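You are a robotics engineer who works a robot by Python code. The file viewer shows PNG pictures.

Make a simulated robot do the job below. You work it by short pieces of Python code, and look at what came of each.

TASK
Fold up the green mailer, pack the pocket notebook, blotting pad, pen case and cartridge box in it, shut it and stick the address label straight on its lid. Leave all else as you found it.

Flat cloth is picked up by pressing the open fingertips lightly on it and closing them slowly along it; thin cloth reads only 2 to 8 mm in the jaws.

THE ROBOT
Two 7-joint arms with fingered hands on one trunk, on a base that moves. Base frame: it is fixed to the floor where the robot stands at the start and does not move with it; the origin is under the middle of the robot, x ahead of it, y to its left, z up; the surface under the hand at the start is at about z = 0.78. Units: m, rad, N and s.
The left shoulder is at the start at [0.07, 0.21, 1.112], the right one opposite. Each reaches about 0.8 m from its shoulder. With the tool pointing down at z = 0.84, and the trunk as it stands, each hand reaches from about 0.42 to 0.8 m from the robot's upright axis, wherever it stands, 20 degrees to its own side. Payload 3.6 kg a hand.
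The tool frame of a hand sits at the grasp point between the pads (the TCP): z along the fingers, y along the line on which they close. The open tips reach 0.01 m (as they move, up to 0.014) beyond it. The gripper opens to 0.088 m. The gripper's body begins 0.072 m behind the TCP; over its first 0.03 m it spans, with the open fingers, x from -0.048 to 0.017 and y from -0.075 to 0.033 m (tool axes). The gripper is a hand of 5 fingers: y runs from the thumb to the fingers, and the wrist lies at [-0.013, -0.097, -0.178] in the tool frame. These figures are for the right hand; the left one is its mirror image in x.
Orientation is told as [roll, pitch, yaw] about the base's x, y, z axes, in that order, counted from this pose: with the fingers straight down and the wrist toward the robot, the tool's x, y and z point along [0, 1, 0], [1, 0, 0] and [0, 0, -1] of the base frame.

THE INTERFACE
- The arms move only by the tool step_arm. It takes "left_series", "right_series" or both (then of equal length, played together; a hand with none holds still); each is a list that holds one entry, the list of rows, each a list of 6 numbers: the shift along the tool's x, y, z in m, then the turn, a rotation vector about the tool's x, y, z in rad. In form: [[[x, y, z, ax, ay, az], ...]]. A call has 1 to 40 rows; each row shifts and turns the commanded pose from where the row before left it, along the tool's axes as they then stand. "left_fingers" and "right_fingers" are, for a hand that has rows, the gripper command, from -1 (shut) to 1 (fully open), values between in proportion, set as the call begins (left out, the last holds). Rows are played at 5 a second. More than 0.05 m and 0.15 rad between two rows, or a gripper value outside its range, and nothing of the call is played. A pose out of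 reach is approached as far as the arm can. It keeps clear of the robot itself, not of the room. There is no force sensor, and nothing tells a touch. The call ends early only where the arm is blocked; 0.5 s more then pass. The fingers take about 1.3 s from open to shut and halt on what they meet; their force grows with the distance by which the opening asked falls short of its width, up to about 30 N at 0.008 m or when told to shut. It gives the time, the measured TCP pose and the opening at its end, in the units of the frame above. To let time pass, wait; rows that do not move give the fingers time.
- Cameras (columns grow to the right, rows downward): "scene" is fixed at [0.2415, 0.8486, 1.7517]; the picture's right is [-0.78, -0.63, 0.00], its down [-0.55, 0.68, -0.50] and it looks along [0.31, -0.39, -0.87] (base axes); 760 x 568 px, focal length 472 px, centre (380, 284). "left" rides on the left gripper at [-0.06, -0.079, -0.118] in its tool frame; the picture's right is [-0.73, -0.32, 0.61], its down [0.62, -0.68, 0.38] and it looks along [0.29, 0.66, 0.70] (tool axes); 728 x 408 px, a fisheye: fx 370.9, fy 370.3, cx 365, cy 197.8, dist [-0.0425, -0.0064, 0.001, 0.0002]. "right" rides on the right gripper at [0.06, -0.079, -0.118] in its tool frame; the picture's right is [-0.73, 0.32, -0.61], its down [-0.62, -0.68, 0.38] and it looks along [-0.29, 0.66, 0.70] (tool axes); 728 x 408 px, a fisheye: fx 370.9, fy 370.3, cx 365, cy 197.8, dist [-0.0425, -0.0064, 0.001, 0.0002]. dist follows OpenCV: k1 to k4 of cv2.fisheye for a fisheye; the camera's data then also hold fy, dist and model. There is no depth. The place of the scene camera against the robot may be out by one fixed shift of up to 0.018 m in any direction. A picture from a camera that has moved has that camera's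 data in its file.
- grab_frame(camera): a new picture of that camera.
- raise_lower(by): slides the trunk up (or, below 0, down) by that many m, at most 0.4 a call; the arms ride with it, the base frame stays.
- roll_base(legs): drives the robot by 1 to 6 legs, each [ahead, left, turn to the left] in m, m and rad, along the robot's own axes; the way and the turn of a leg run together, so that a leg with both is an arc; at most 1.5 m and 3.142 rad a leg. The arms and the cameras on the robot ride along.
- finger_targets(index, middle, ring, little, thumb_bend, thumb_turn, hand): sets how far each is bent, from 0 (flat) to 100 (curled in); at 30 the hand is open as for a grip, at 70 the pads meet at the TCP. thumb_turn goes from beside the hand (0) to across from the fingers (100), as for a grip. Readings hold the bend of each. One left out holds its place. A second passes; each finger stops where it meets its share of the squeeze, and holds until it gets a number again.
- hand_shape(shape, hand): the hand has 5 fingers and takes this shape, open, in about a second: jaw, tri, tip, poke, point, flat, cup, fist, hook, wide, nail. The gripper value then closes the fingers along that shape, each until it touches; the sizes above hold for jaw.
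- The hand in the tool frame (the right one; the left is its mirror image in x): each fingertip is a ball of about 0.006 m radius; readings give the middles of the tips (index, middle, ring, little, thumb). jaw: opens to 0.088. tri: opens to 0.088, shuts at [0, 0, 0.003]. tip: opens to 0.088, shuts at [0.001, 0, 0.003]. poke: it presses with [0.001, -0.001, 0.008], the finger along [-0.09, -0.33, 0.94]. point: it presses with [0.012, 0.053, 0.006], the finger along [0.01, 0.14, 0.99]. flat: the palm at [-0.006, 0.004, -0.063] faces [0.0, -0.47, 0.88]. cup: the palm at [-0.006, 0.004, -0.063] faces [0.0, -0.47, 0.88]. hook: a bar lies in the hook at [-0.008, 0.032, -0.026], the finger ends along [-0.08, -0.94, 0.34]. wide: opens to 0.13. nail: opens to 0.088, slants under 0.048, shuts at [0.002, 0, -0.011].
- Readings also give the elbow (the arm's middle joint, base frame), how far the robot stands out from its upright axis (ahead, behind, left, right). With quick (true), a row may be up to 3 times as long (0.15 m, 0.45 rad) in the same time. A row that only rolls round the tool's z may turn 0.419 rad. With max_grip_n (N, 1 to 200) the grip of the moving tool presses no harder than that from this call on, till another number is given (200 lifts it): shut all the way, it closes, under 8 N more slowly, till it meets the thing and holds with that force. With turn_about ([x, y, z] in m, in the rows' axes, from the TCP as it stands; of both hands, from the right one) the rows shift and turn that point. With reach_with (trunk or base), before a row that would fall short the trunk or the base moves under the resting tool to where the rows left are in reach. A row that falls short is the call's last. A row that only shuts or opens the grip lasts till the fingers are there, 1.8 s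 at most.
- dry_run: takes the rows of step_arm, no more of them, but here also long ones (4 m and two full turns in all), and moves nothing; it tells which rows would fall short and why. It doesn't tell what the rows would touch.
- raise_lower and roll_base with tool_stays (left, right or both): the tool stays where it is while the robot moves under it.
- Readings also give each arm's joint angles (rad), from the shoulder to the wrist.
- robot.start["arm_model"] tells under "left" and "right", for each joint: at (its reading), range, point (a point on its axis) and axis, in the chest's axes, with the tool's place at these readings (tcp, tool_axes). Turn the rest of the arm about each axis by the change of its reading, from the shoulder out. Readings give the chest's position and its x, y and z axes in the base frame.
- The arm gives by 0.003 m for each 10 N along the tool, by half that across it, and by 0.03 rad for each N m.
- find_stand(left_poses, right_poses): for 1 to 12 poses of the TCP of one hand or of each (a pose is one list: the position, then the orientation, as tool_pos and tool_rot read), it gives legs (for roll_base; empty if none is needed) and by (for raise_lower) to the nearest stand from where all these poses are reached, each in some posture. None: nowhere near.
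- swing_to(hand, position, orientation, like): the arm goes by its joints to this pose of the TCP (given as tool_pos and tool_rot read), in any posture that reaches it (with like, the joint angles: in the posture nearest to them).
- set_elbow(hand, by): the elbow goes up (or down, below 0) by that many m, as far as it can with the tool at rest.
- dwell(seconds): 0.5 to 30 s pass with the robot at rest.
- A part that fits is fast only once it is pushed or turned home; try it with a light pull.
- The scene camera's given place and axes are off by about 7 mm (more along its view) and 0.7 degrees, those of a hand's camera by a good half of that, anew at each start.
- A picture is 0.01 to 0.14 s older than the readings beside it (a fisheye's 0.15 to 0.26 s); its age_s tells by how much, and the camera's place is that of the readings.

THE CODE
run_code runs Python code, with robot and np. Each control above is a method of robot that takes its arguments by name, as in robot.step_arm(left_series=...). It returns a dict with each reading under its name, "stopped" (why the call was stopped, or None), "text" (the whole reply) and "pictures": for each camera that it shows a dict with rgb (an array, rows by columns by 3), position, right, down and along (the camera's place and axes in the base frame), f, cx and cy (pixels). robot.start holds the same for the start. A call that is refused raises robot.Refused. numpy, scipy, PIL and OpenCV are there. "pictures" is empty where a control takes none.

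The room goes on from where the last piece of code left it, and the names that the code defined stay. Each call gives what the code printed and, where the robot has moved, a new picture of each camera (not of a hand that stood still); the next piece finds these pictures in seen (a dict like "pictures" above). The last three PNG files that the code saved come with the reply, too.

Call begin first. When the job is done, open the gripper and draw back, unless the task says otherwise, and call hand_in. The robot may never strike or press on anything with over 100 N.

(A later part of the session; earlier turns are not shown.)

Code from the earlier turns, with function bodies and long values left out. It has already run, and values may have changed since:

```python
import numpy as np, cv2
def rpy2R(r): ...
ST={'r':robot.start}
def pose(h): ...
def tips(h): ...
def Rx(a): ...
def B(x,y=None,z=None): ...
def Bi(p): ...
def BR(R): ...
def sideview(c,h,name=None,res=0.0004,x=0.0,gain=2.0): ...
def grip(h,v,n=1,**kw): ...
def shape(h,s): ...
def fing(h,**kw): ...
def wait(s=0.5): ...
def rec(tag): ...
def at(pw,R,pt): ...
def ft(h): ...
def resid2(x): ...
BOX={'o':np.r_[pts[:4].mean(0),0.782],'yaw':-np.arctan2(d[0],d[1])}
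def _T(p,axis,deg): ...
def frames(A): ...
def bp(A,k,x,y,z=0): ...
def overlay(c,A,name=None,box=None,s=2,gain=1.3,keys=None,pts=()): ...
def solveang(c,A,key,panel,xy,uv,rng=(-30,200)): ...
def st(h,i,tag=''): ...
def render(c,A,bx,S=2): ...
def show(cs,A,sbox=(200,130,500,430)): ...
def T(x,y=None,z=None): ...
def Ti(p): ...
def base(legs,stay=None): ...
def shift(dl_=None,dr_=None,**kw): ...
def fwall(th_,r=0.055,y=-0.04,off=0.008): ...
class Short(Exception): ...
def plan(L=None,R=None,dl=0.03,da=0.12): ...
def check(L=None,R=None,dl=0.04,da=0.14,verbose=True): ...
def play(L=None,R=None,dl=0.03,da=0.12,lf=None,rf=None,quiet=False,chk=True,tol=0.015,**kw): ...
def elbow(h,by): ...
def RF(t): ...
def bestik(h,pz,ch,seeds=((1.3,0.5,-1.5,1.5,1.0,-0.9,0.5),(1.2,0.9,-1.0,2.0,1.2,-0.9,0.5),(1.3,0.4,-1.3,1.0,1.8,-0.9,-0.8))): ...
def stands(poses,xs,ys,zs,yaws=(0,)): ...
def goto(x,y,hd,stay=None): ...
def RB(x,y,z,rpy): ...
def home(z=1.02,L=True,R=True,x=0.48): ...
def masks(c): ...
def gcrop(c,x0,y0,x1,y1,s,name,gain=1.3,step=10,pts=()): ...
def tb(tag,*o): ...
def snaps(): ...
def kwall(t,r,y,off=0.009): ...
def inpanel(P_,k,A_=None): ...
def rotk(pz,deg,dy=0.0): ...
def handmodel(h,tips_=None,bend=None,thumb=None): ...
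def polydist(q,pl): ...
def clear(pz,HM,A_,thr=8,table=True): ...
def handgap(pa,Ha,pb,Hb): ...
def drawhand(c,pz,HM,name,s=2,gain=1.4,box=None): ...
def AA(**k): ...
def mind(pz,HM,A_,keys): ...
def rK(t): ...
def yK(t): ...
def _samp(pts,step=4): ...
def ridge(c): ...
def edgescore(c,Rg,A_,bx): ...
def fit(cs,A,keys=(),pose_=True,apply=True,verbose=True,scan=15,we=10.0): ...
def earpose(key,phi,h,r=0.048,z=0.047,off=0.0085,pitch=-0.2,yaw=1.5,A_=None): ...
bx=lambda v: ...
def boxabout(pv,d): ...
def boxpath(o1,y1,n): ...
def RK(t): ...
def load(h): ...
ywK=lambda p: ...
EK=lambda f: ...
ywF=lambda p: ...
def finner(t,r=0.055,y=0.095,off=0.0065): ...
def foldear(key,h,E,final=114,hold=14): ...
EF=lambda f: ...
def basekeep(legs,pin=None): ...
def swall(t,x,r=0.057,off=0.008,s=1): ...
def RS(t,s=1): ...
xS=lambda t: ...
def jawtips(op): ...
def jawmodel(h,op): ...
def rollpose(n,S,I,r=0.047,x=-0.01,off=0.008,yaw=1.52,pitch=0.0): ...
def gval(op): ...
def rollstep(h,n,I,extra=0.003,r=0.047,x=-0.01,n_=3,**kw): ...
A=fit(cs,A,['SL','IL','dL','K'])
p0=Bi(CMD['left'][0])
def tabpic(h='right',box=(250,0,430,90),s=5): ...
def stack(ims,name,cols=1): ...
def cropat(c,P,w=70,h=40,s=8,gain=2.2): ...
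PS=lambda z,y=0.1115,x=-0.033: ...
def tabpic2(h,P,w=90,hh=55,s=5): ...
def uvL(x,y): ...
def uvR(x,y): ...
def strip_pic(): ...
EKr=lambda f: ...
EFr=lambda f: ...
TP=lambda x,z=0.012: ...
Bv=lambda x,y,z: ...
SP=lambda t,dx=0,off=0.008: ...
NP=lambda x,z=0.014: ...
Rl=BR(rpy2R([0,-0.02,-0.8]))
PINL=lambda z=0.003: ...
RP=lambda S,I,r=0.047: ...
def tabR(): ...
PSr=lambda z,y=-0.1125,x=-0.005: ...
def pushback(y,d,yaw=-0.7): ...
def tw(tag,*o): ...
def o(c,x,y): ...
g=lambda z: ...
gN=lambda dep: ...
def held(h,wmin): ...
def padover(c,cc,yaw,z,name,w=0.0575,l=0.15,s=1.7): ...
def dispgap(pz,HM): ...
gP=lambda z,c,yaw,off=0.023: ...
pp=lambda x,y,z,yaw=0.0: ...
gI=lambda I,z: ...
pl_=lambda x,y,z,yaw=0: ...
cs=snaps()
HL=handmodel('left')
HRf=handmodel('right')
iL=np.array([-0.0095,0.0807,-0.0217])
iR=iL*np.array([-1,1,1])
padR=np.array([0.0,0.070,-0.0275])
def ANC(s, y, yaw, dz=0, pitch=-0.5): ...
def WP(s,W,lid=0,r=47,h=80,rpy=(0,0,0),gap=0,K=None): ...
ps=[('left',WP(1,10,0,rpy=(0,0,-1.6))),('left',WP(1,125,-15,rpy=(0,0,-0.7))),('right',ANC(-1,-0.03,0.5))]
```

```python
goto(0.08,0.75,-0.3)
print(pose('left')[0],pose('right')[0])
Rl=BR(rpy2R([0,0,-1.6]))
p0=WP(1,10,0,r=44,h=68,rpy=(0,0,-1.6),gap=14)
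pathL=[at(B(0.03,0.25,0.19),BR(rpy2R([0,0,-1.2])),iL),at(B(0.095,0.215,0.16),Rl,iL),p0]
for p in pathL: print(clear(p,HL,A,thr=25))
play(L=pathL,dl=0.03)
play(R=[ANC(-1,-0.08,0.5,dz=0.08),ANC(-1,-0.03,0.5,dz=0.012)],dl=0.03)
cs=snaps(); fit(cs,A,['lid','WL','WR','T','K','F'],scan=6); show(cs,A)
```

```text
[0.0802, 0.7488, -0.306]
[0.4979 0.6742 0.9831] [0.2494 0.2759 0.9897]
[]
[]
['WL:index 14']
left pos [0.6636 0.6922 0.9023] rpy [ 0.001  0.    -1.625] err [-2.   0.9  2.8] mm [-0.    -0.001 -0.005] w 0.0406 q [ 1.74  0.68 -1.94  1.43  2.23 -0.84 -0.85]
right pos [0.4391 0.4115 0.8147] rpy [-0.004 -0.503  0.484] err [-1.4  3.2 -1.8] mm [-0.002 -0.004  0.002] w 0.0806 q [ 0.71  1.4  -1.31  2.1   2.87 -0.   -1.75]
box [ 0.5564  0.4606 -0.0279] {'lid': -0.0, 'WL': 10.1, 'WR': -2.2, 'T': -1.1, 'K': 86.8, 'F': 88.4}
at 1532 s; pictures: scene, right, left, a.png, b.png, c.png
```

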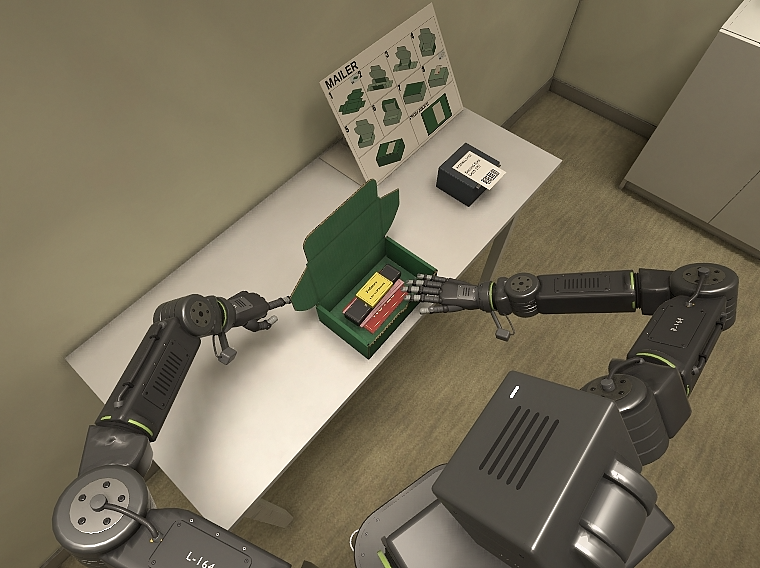

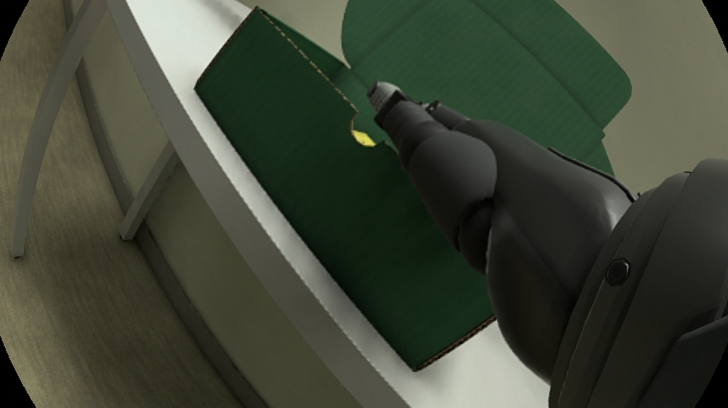

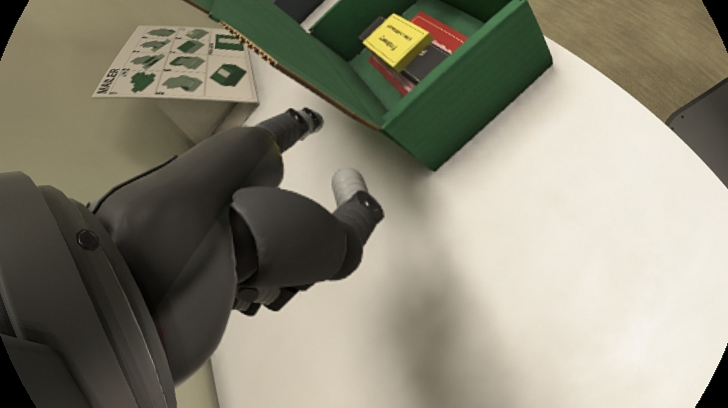

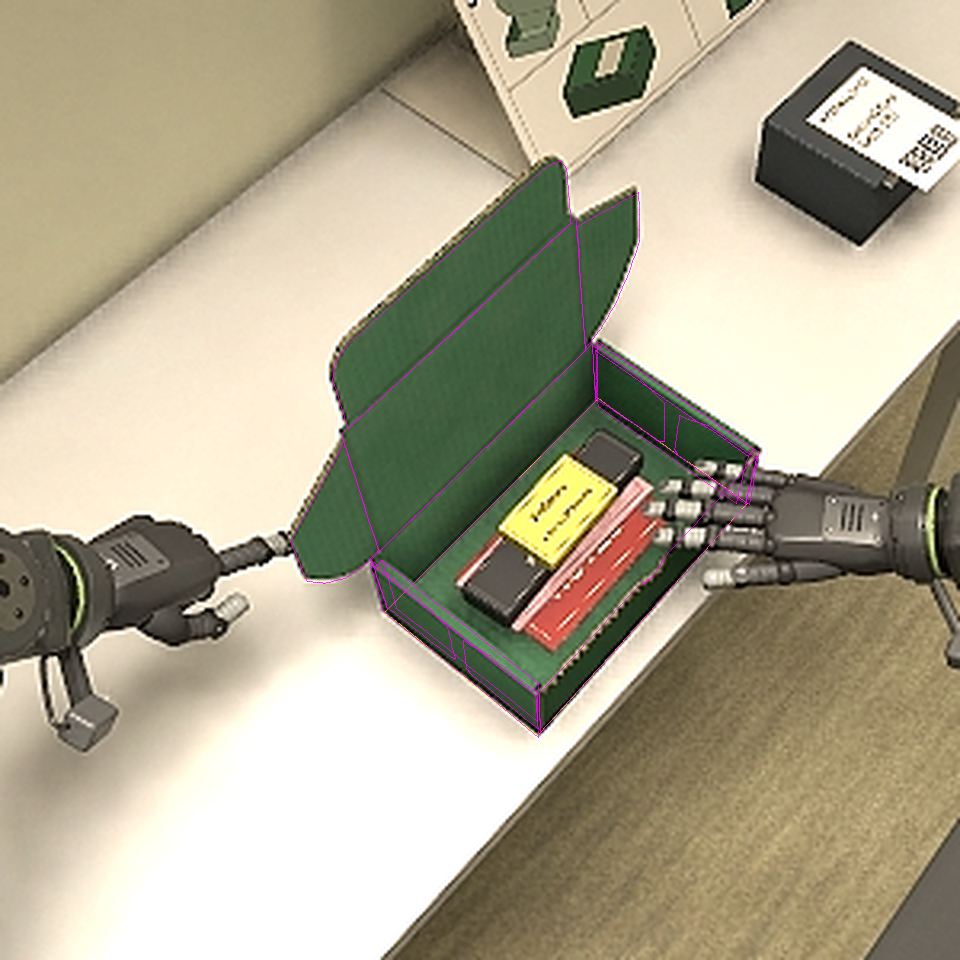

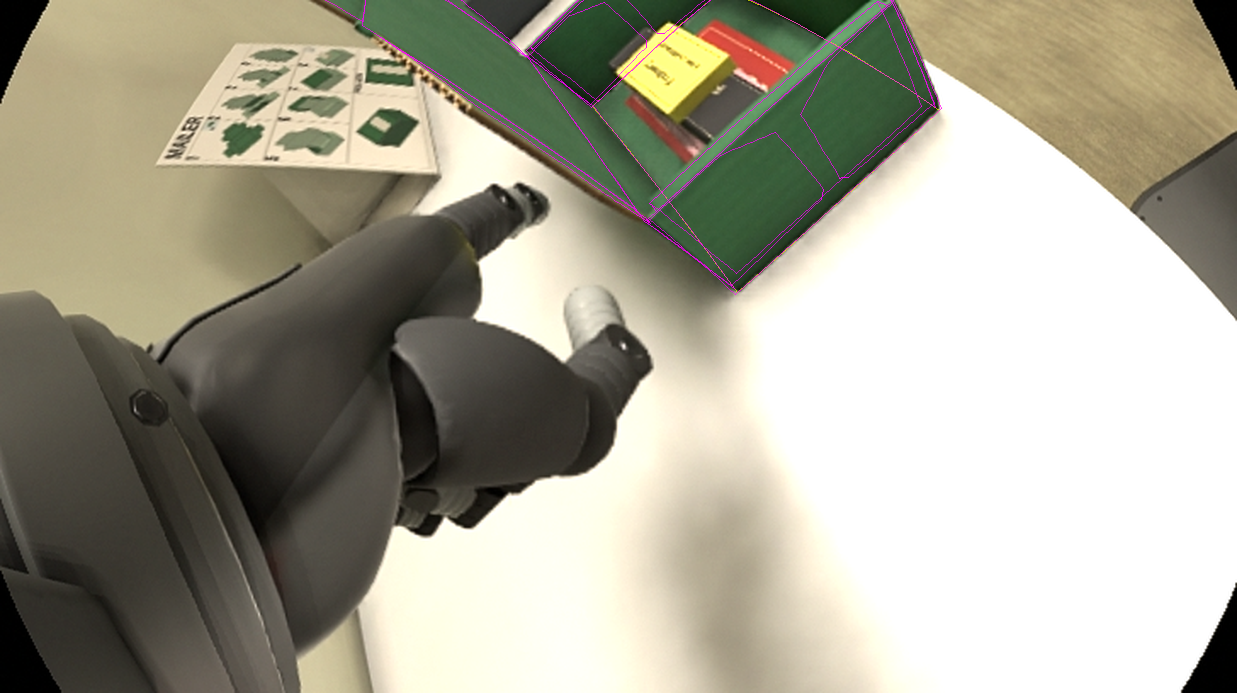

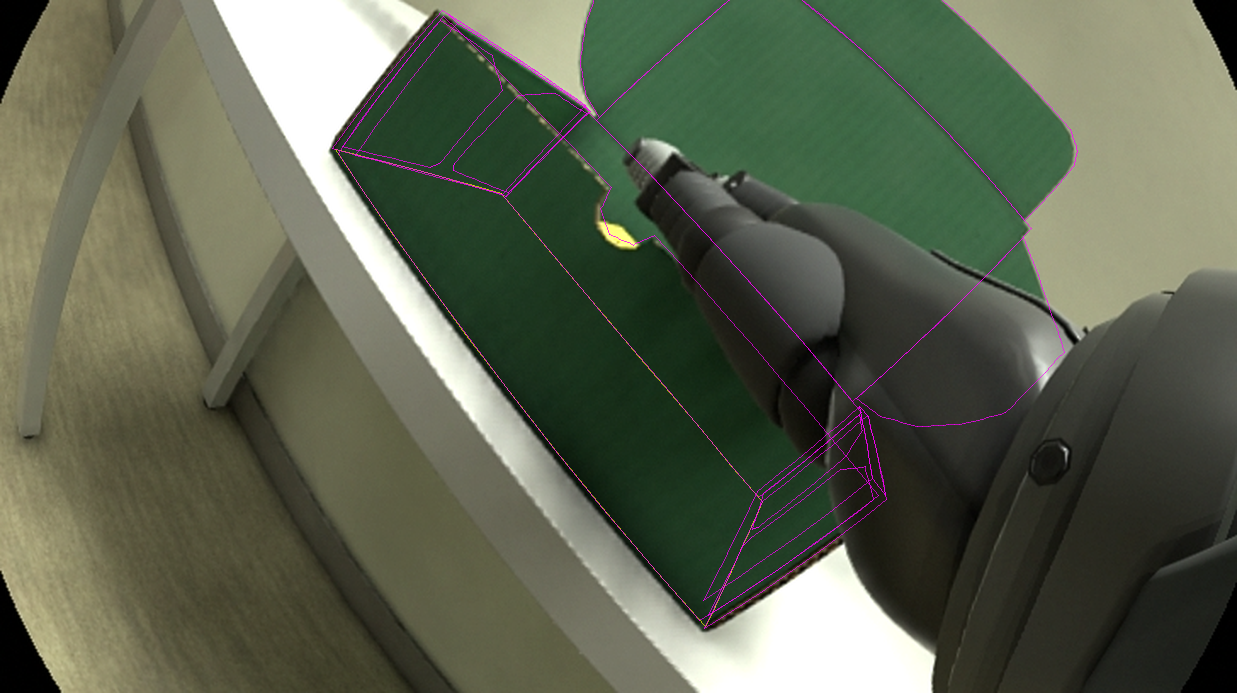

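```python
print(load('right'))
for dz in (0.004,0.0,-0.003,-0.006):
    play(R=[ANC(-1,-0.035,0.45,dz=dz)],dl=0.004,quiet=True); print(dz,load('right'),ST['r']['right_bend'],np.round(np.array(ST['r']['right_fingertips'])[:3,2],4))
cs=snaps(); fit(cs,A,['lid','WL','K','F'],scan=6); overlay(cs[2],A,'c.png',None,1.7)
```

```text
(array([-1.4,  3.2, -1.7]), array([-2., -4.,  2.]))
0.004 (array([ 0.9,  0.7, -0.1]), array([-2., -2., -1.])) [0.0, 0.0, 0.0, 0.0, 32.0, 0.0] [-0.0216 -0.0163 -0.0207]
0.0 (array([0.7, 0.5, 1.1]), array([-2., -2., -1.])) [0.0, 0.0, 0.0, 0.0, 32.0, 0.0] [-0.0216 -0.0163 -0.0207]
-0.003 (array([-1. ,  1.1,  0.7]), array([-0., -1., -1.])) [0.0, 0.0, 0.0, 0.0, 32.0, 0.0] [-0.0216 -0.0163 -0.0207]
-0.006 (array([0.1, 1. , 1. ]), array([-2., -2., -1.])) [0.0, 0.0, 0.0, 0.0, 32.0, 0.0] [-0.0221 -0.0163 -0.0207]
box [ 0.5576  0.4591 -0.0204] {'lid': -0.0, 'WL': 9.4, 'K': 86.8, 'F': 88.0}
at 1535 s; pictures: scene, right, c.png
```

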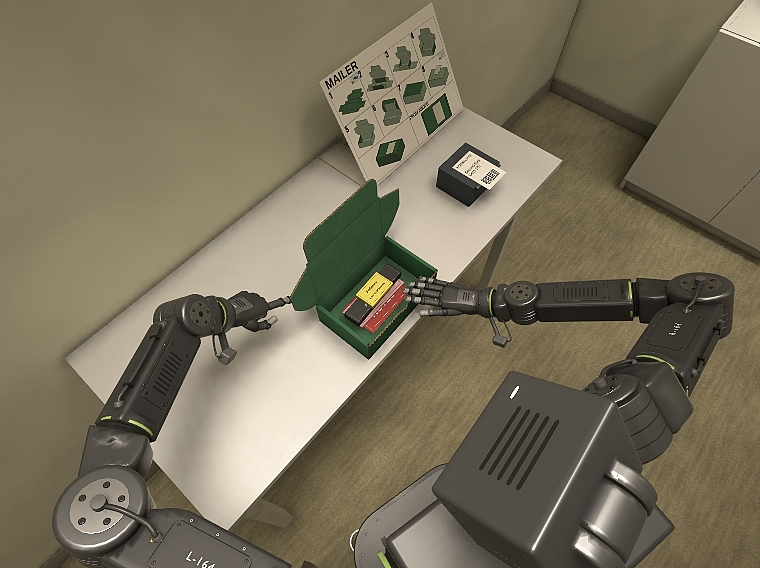

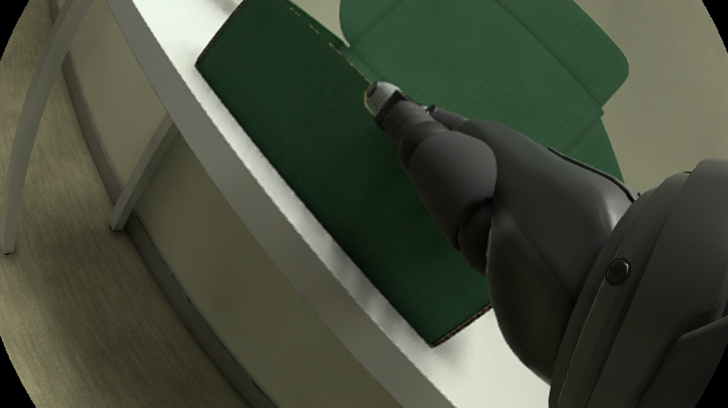

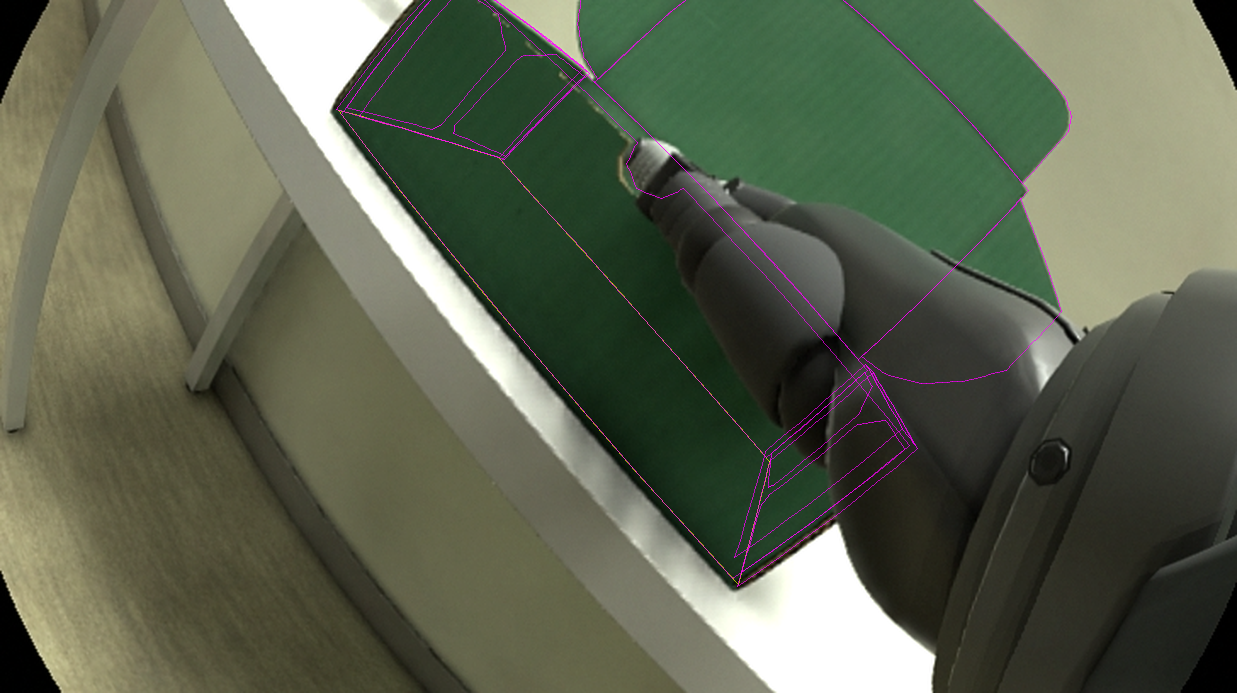

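```python
print(np.round(Bi(tips('right'))*1000,1))
padR=np.array([0.0,0.063,-0.0335])
play(R=[ANC(-1,-0.04,0.35,dz=0.002)],dl=0.004,quiet=True)
for dz in (-0.004,-0.007,-0.010):
    play(R=[ANC(-1,-0.04,0.35,dz=dz)],dl=0.004,quiet=True); l=load('right'); print(dz,l,ST['r']['right_bend'],np.round(np.array(ST['r']['right_fingertips'])[:3,2],4))
    if l[1][1]<-14 or l[0][2]>3.5: break
print(np.round(Bi(tips('right'))*1000,1))
cs=snaps(); fit(cs,A,['lid','WL','K','F'],scan=6); overlay(cs[2],A,'c.png',None,1.7)
```

```text
[[ -66.   -17.1   76.4]
 [ -50.   -31.2   74.5]
 [ -49.4  -51.7   75.1]
 [ -59.6  -77.    76.8]
 [-110.5  -11.7   75.5]]
-0.004 (array([1. , 1.1, 2.3]), array([ 3., -2.,  1.])) [0.0, 0.0, 0.0, 0.0, 32.0, 0.0] [-0.0216 -0.0163 -0.0207]
-0.007 (array([0.5, 1.1, 0.3]), array([ 1., -1., -0.])) [0.0, 0.0, 0.0, 0.0, 32.0, 0.0] [-0.0252 -0.0163 -0.0207]
-0.01 (array([1.4, 0.2, 2.4]), array([-3., -6., -1.])) [0.0, 0.0, 0.0, 1.0, 32.0, 0.0] [-0.0235 -0.0163 -0.0207]
[[-53.7 -22.2  73.8]
 [-39.3 -37.8  70.2]
 [-40.5 -58.2  70.9]
 [-54.8 -82.4  70.2]
 [-97.8 -12.9  70.9]]
box [ 0.5576  0.4595 -0.0261] {'lid': -0.0, 'WL': 10.5, 'K': 86.8, 'F': 87.7}
at 1540 s; pictures: scene, right, c.png
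```

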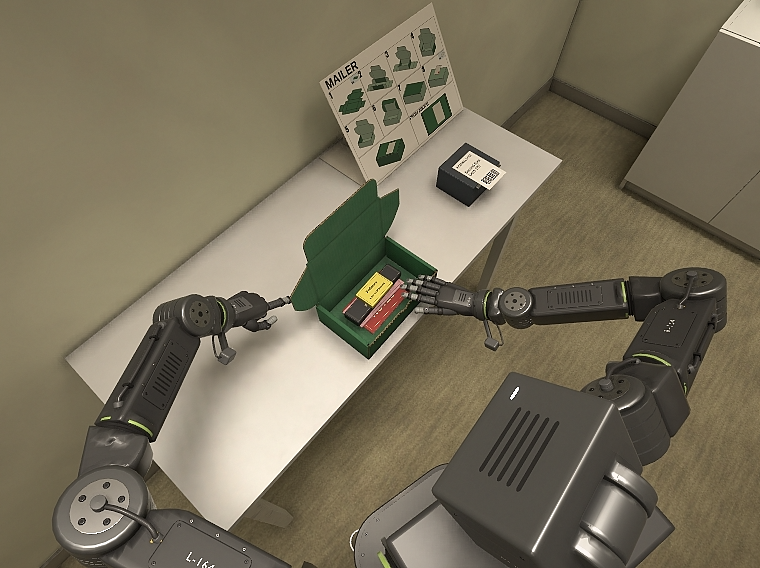

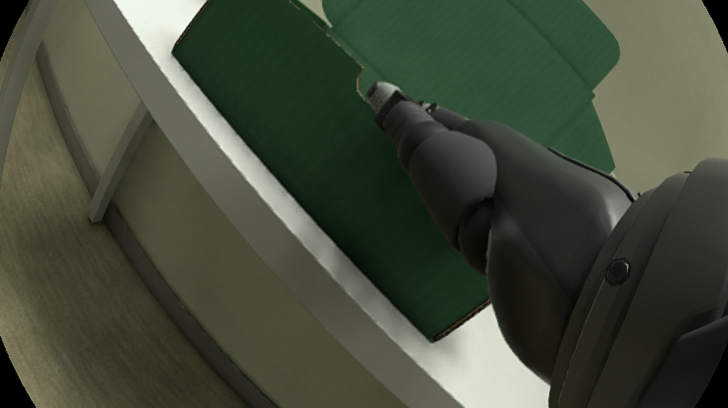

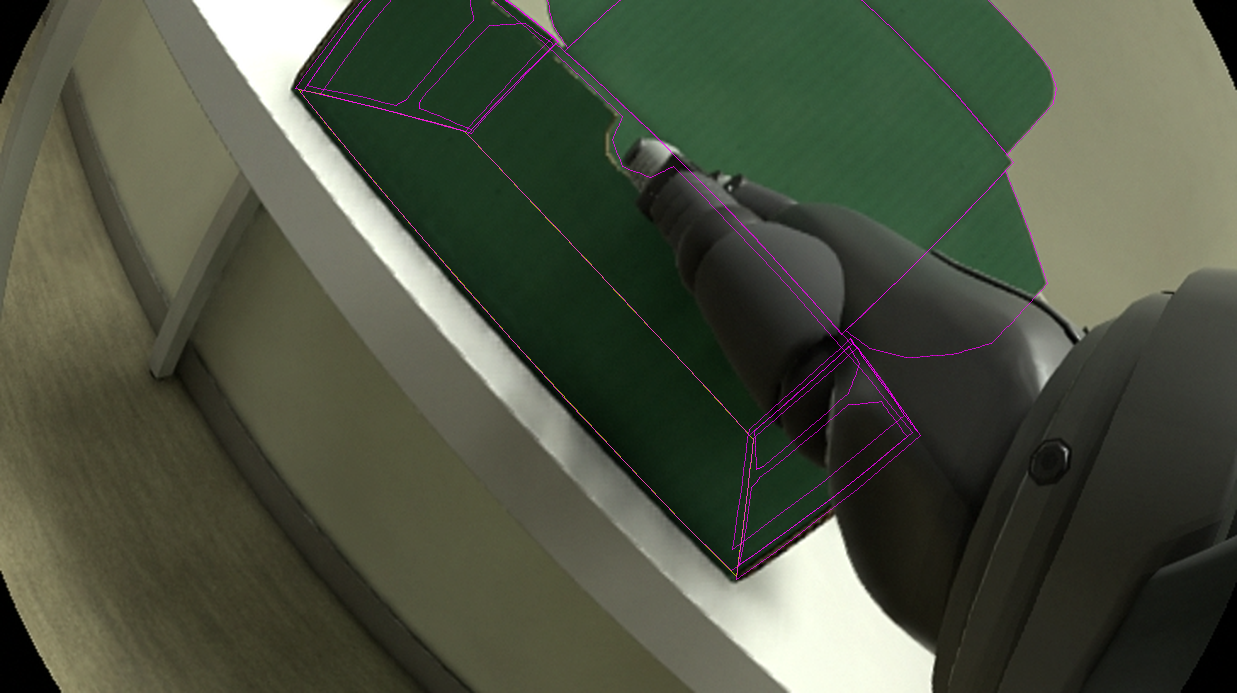

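```python
play(R=[ANC(-1,-0.04,0.35,dz=-0.0135)],dl=0.004,quiet=True); print(load('right'),ST['r']['right_bend'],np.round(np.array(ST['r']['right_fingertips'])[:4,2],4))
yw=lambda W:np.interp(W,[10,45,90,125],[-1.6,-1.4,-1.0,-0.75])
ld=lambda W:np.interp(W,[10,25,45,70,90,105,125],[0,7,12,9,0,-7,-14])
wp=lambda s,W,**k:WP(s,W,k.pop('lid',ld(W)),r=k.pop('r',44),h=k.pop('h',68),rpy=(0,0,yw(W)),**k)
play(L=[wp(1,W) for W in (10,20,30,45)],dl=0.008)
cs=snaps(); A['WL']=40;A['lid']=12; fit(cs,A,['lid','WL','WR','T','K'],scan=20); show(cs,A); print(load('right'),inpanel(tips('left')[0],'WL'))
```

```text
(array([1. , 0.1, 4.9]), array([  1., -12.,   4.])) [0.0, 0.0, 1.0, 0.0, 32.0, 0.0] [-0.0206 -0.0163 -0.0207 -0.032 ]
left pos [0.5978 0.6855 0.8956] rpy [-0.    -0.001 -1.42 ] err [-0.6  2.5 -0. ] mm [-0.001 -0.     0.006] w 0.0424 q [ 1.95  0.72 -2.19  1.83  1.93 -0.52 -0.25]
box [ 0.5519  0.4576 -0.0375] {'lid': 14.9, 'WL': 34.3, 'WR': -3.2, 'T': -1.9, 'K': 86.8}
(array([1.1, 0.5, 5.8]), array([  2., -14.,   3.])) [[220. 141. -12.]]
at 1544 s; pictures: scene, right, left, a.png, b.png, c.png
```

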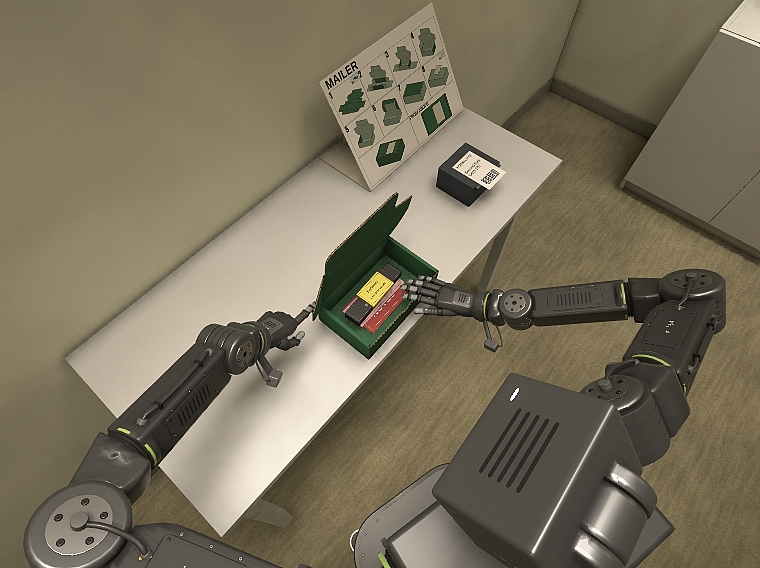

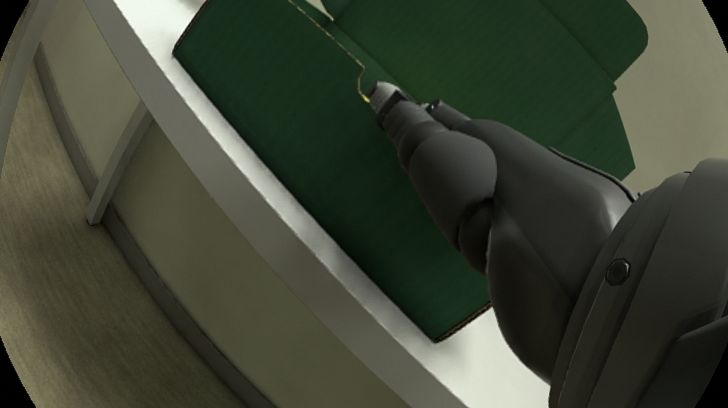

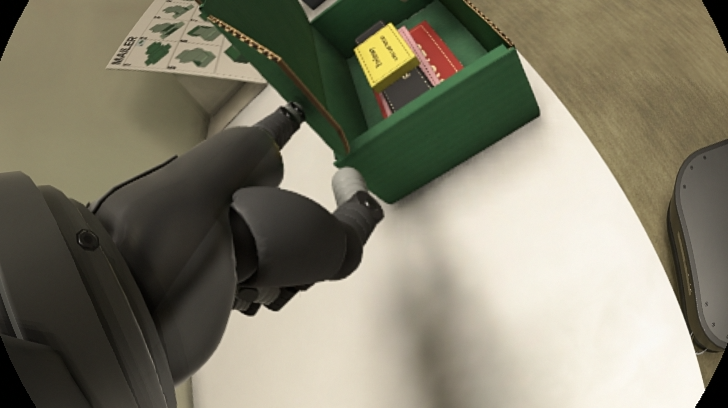

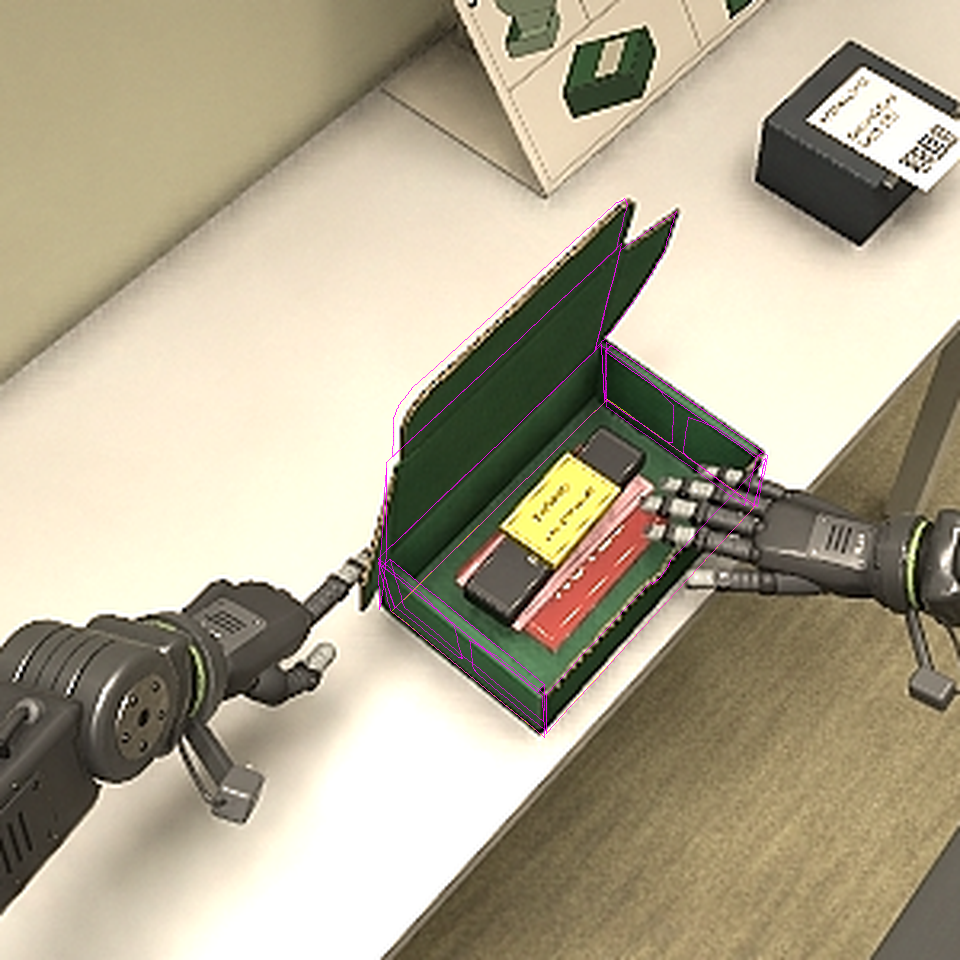

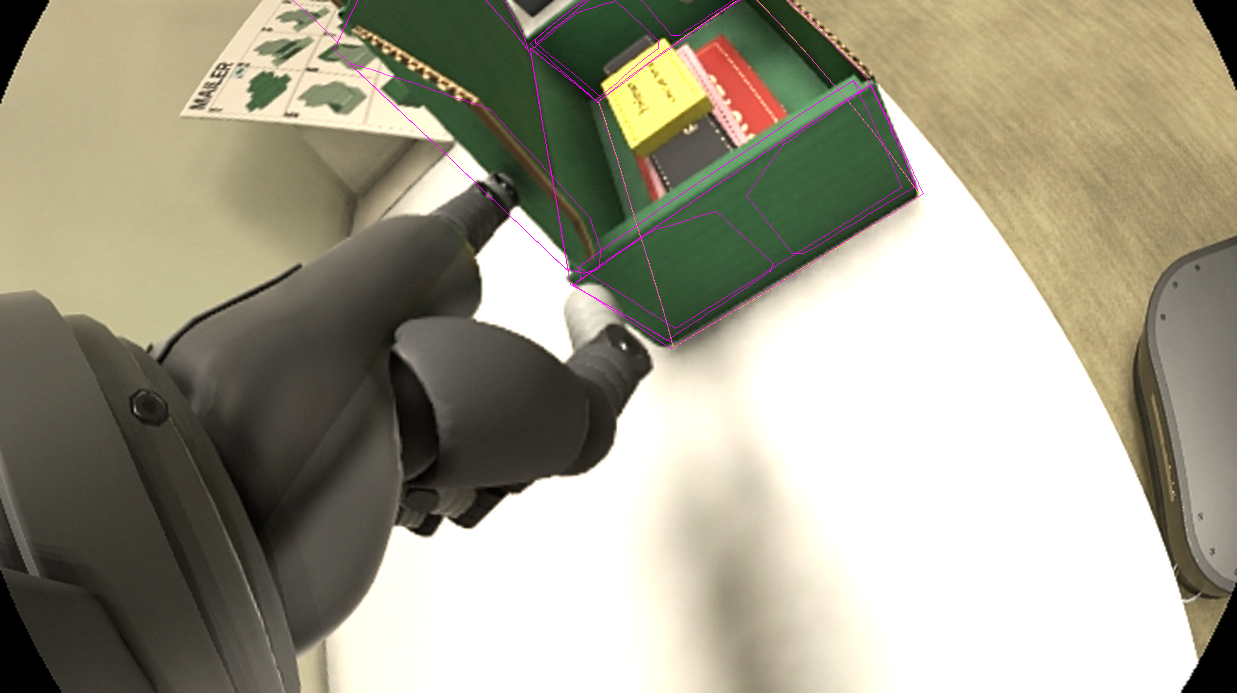

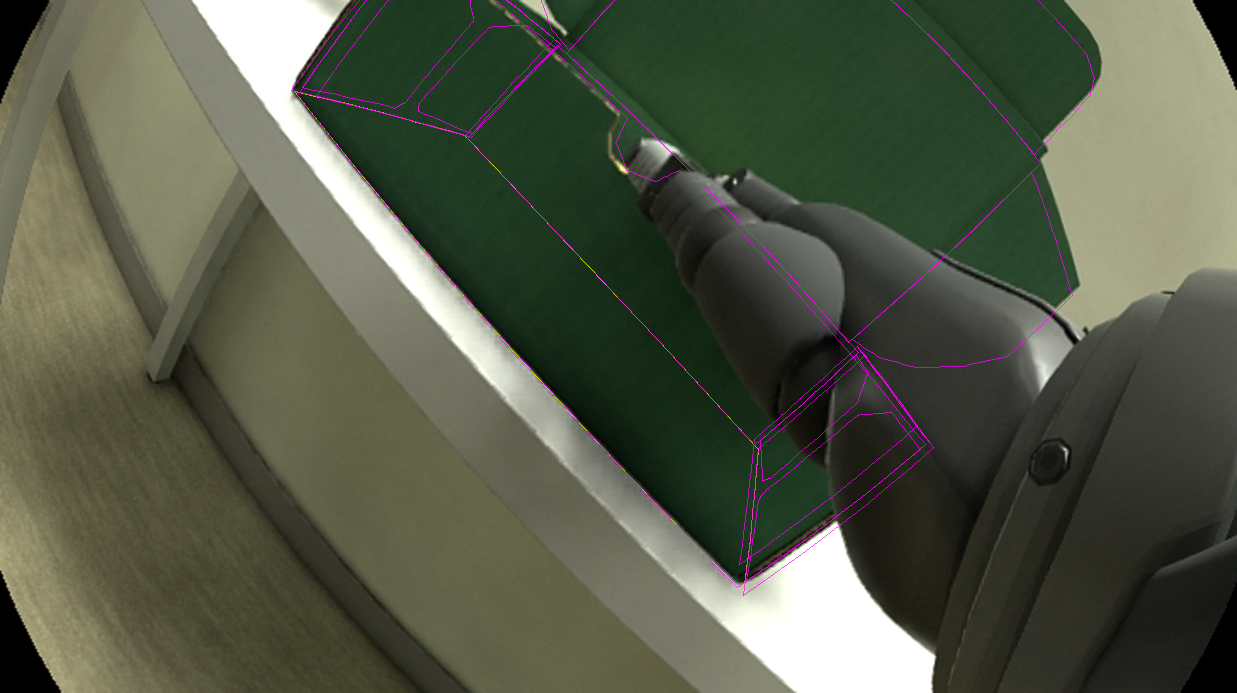

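```python
BOX['o']=np.array([0.5570,0.4595,0.782]); BOX['yaw']=-0.023
A['K']=90; fit(cs,A,['lid','WL','K'],pose_=False,scan=10); print(inpanel(tips('left')[0],'WL'))
play(L=[wp(1,W,K=88) for W in (55,70,80,90)],dl=0.008)
cs=snaps(); A['WL']=85;A['lid']=3; A['K']=88; fit(cs,A,['lid','WL','K'],scan=20,pose_=False); show(cs,A); print(load('right'),inpanel(tips('left')[0],'WL'))
```

```text
box [ 0.557   0.4595 -0.023 ] {'lid': 12.0, 'WL': 33.4, 'K': 90.0}
[[220. 136. -15.]]
left pos [0.5578 0.6485 0.9027] rpy [-0.001 -0.008 -1.018] err [-0.1  1.4  0.7] mm [-0.007 -0.003  0.005] w 0.047 q [ 1.94  0.64 -2.12  2.05  1.12 -0.67  0.96]
box [ 0.557   0.4595 -0.023 ] {'lid': 22.4, 'WL': 46.6, 'K': 90.5}
(array([1.1, 0.4, 6.2]), array([  2., -14.,   5.])) [[214. 147.  -7.]]
at 1547 s; pictures: scene, left, a.png, b.png, c.png
```

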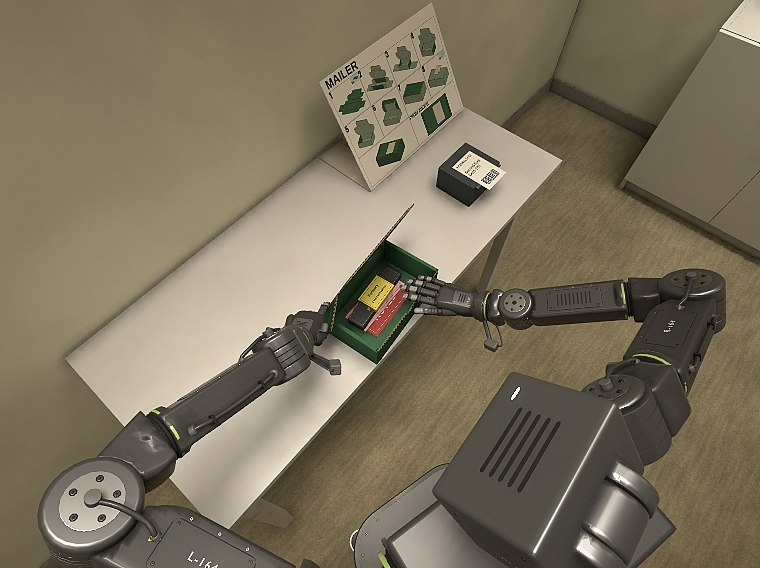

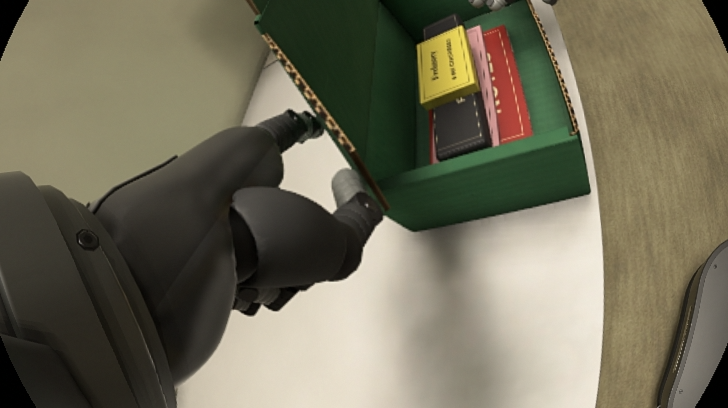

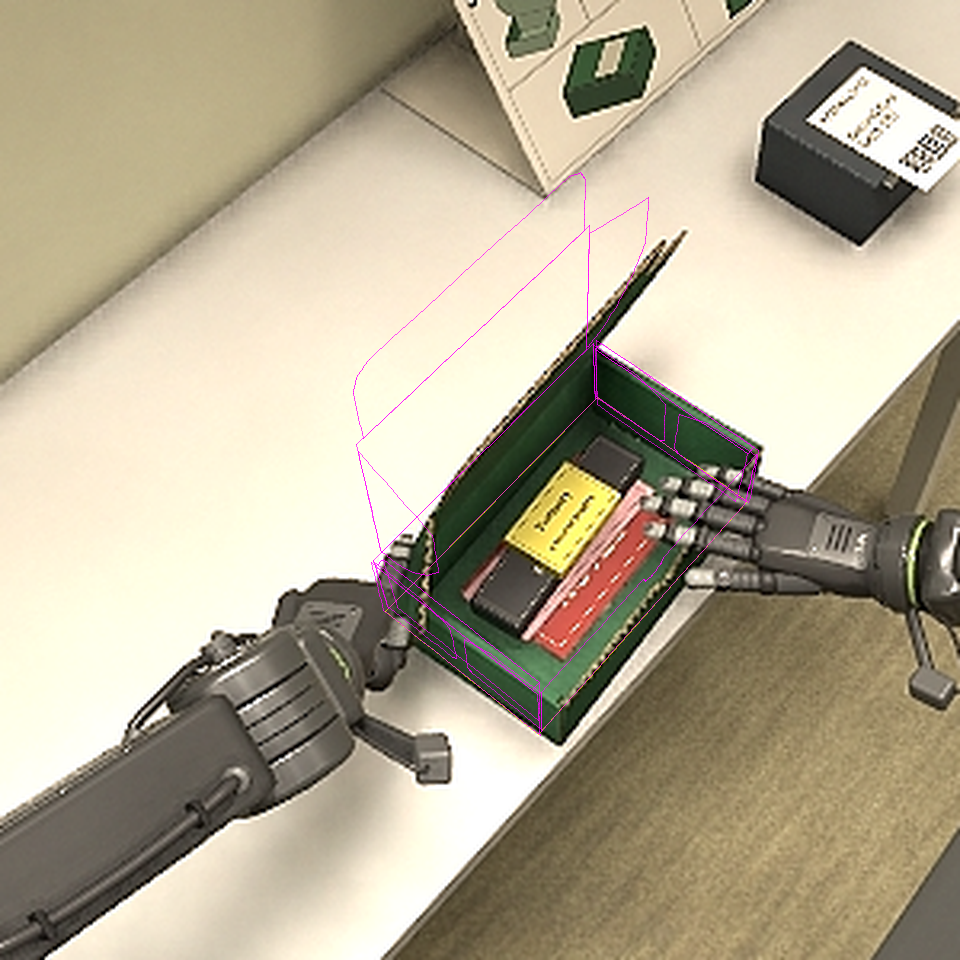

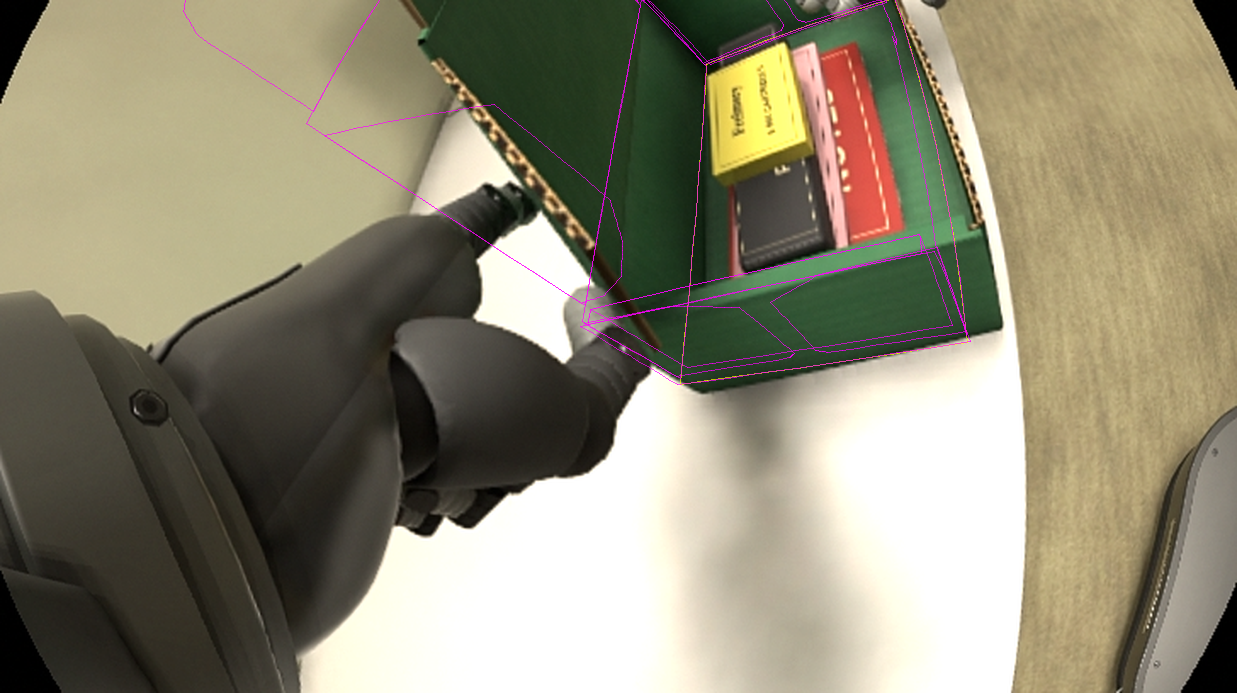

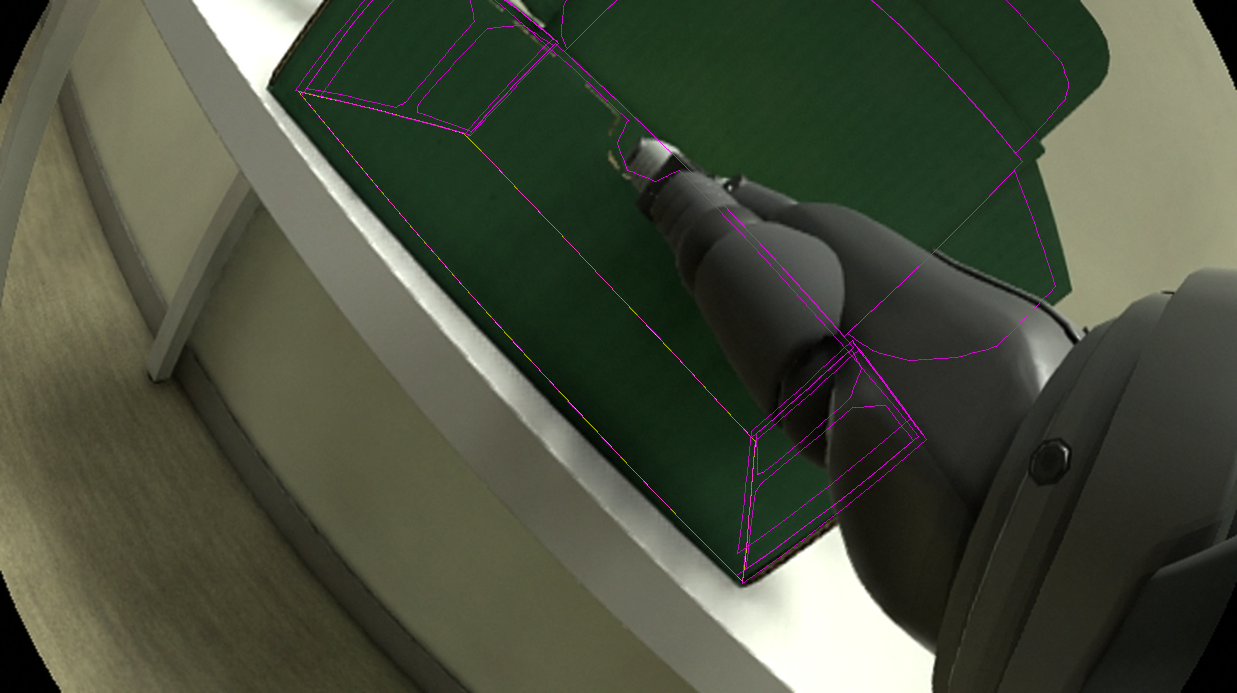

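```python
play(L=[wp(1,W,K=88) for W in (70,45,25)]+[WP(1,10,0,r=55,h=68,rpy=(0,0,-1.5),gap=14)],dl=0.012)
cs=snaps(); A['WL']=15;A['lid']=3; A['K']=87; BOX['o']=np.array([0.548,0.456,0.782]); BOX['yaw']=0.05; fit(cs,A,['lid','WL','WR','T','K','F'],scan=15); fit(cs,A,['lid','WL','WR','T','K','F'],scan=6); show(cs,A); print(load('right'))
```

```text
left pos [0.6545 0.7035 0.9002] rpy [-0.004 -0.002 -1.528] err [0.3 0.1 0.2] mm [-0.002  0.004 -0.005] w 0.04 q [ 1.7   0.76 -1.87  1.54  2.06 -0.81 -0.65]
box [0.542  0.4631 0.0575] {'lid': 10.5, 'WL': 24.0, 'WR': -1.1, 'T': -1.5, 'K': 87.0, 'F': 91.0}
box [0.542  0.4631 0.0575] {'lid': 9.0, 'WL': 26.6, 'WR': 1.5, 'T': 3.4, 'K': 87.0, 'F': 91.0}
(array([2.5, 0.8, 3.4]), array([ -1., -10.,   8.]))
at 1552 s; pictures: scene, right, left, a.png, b.png, c.png
```

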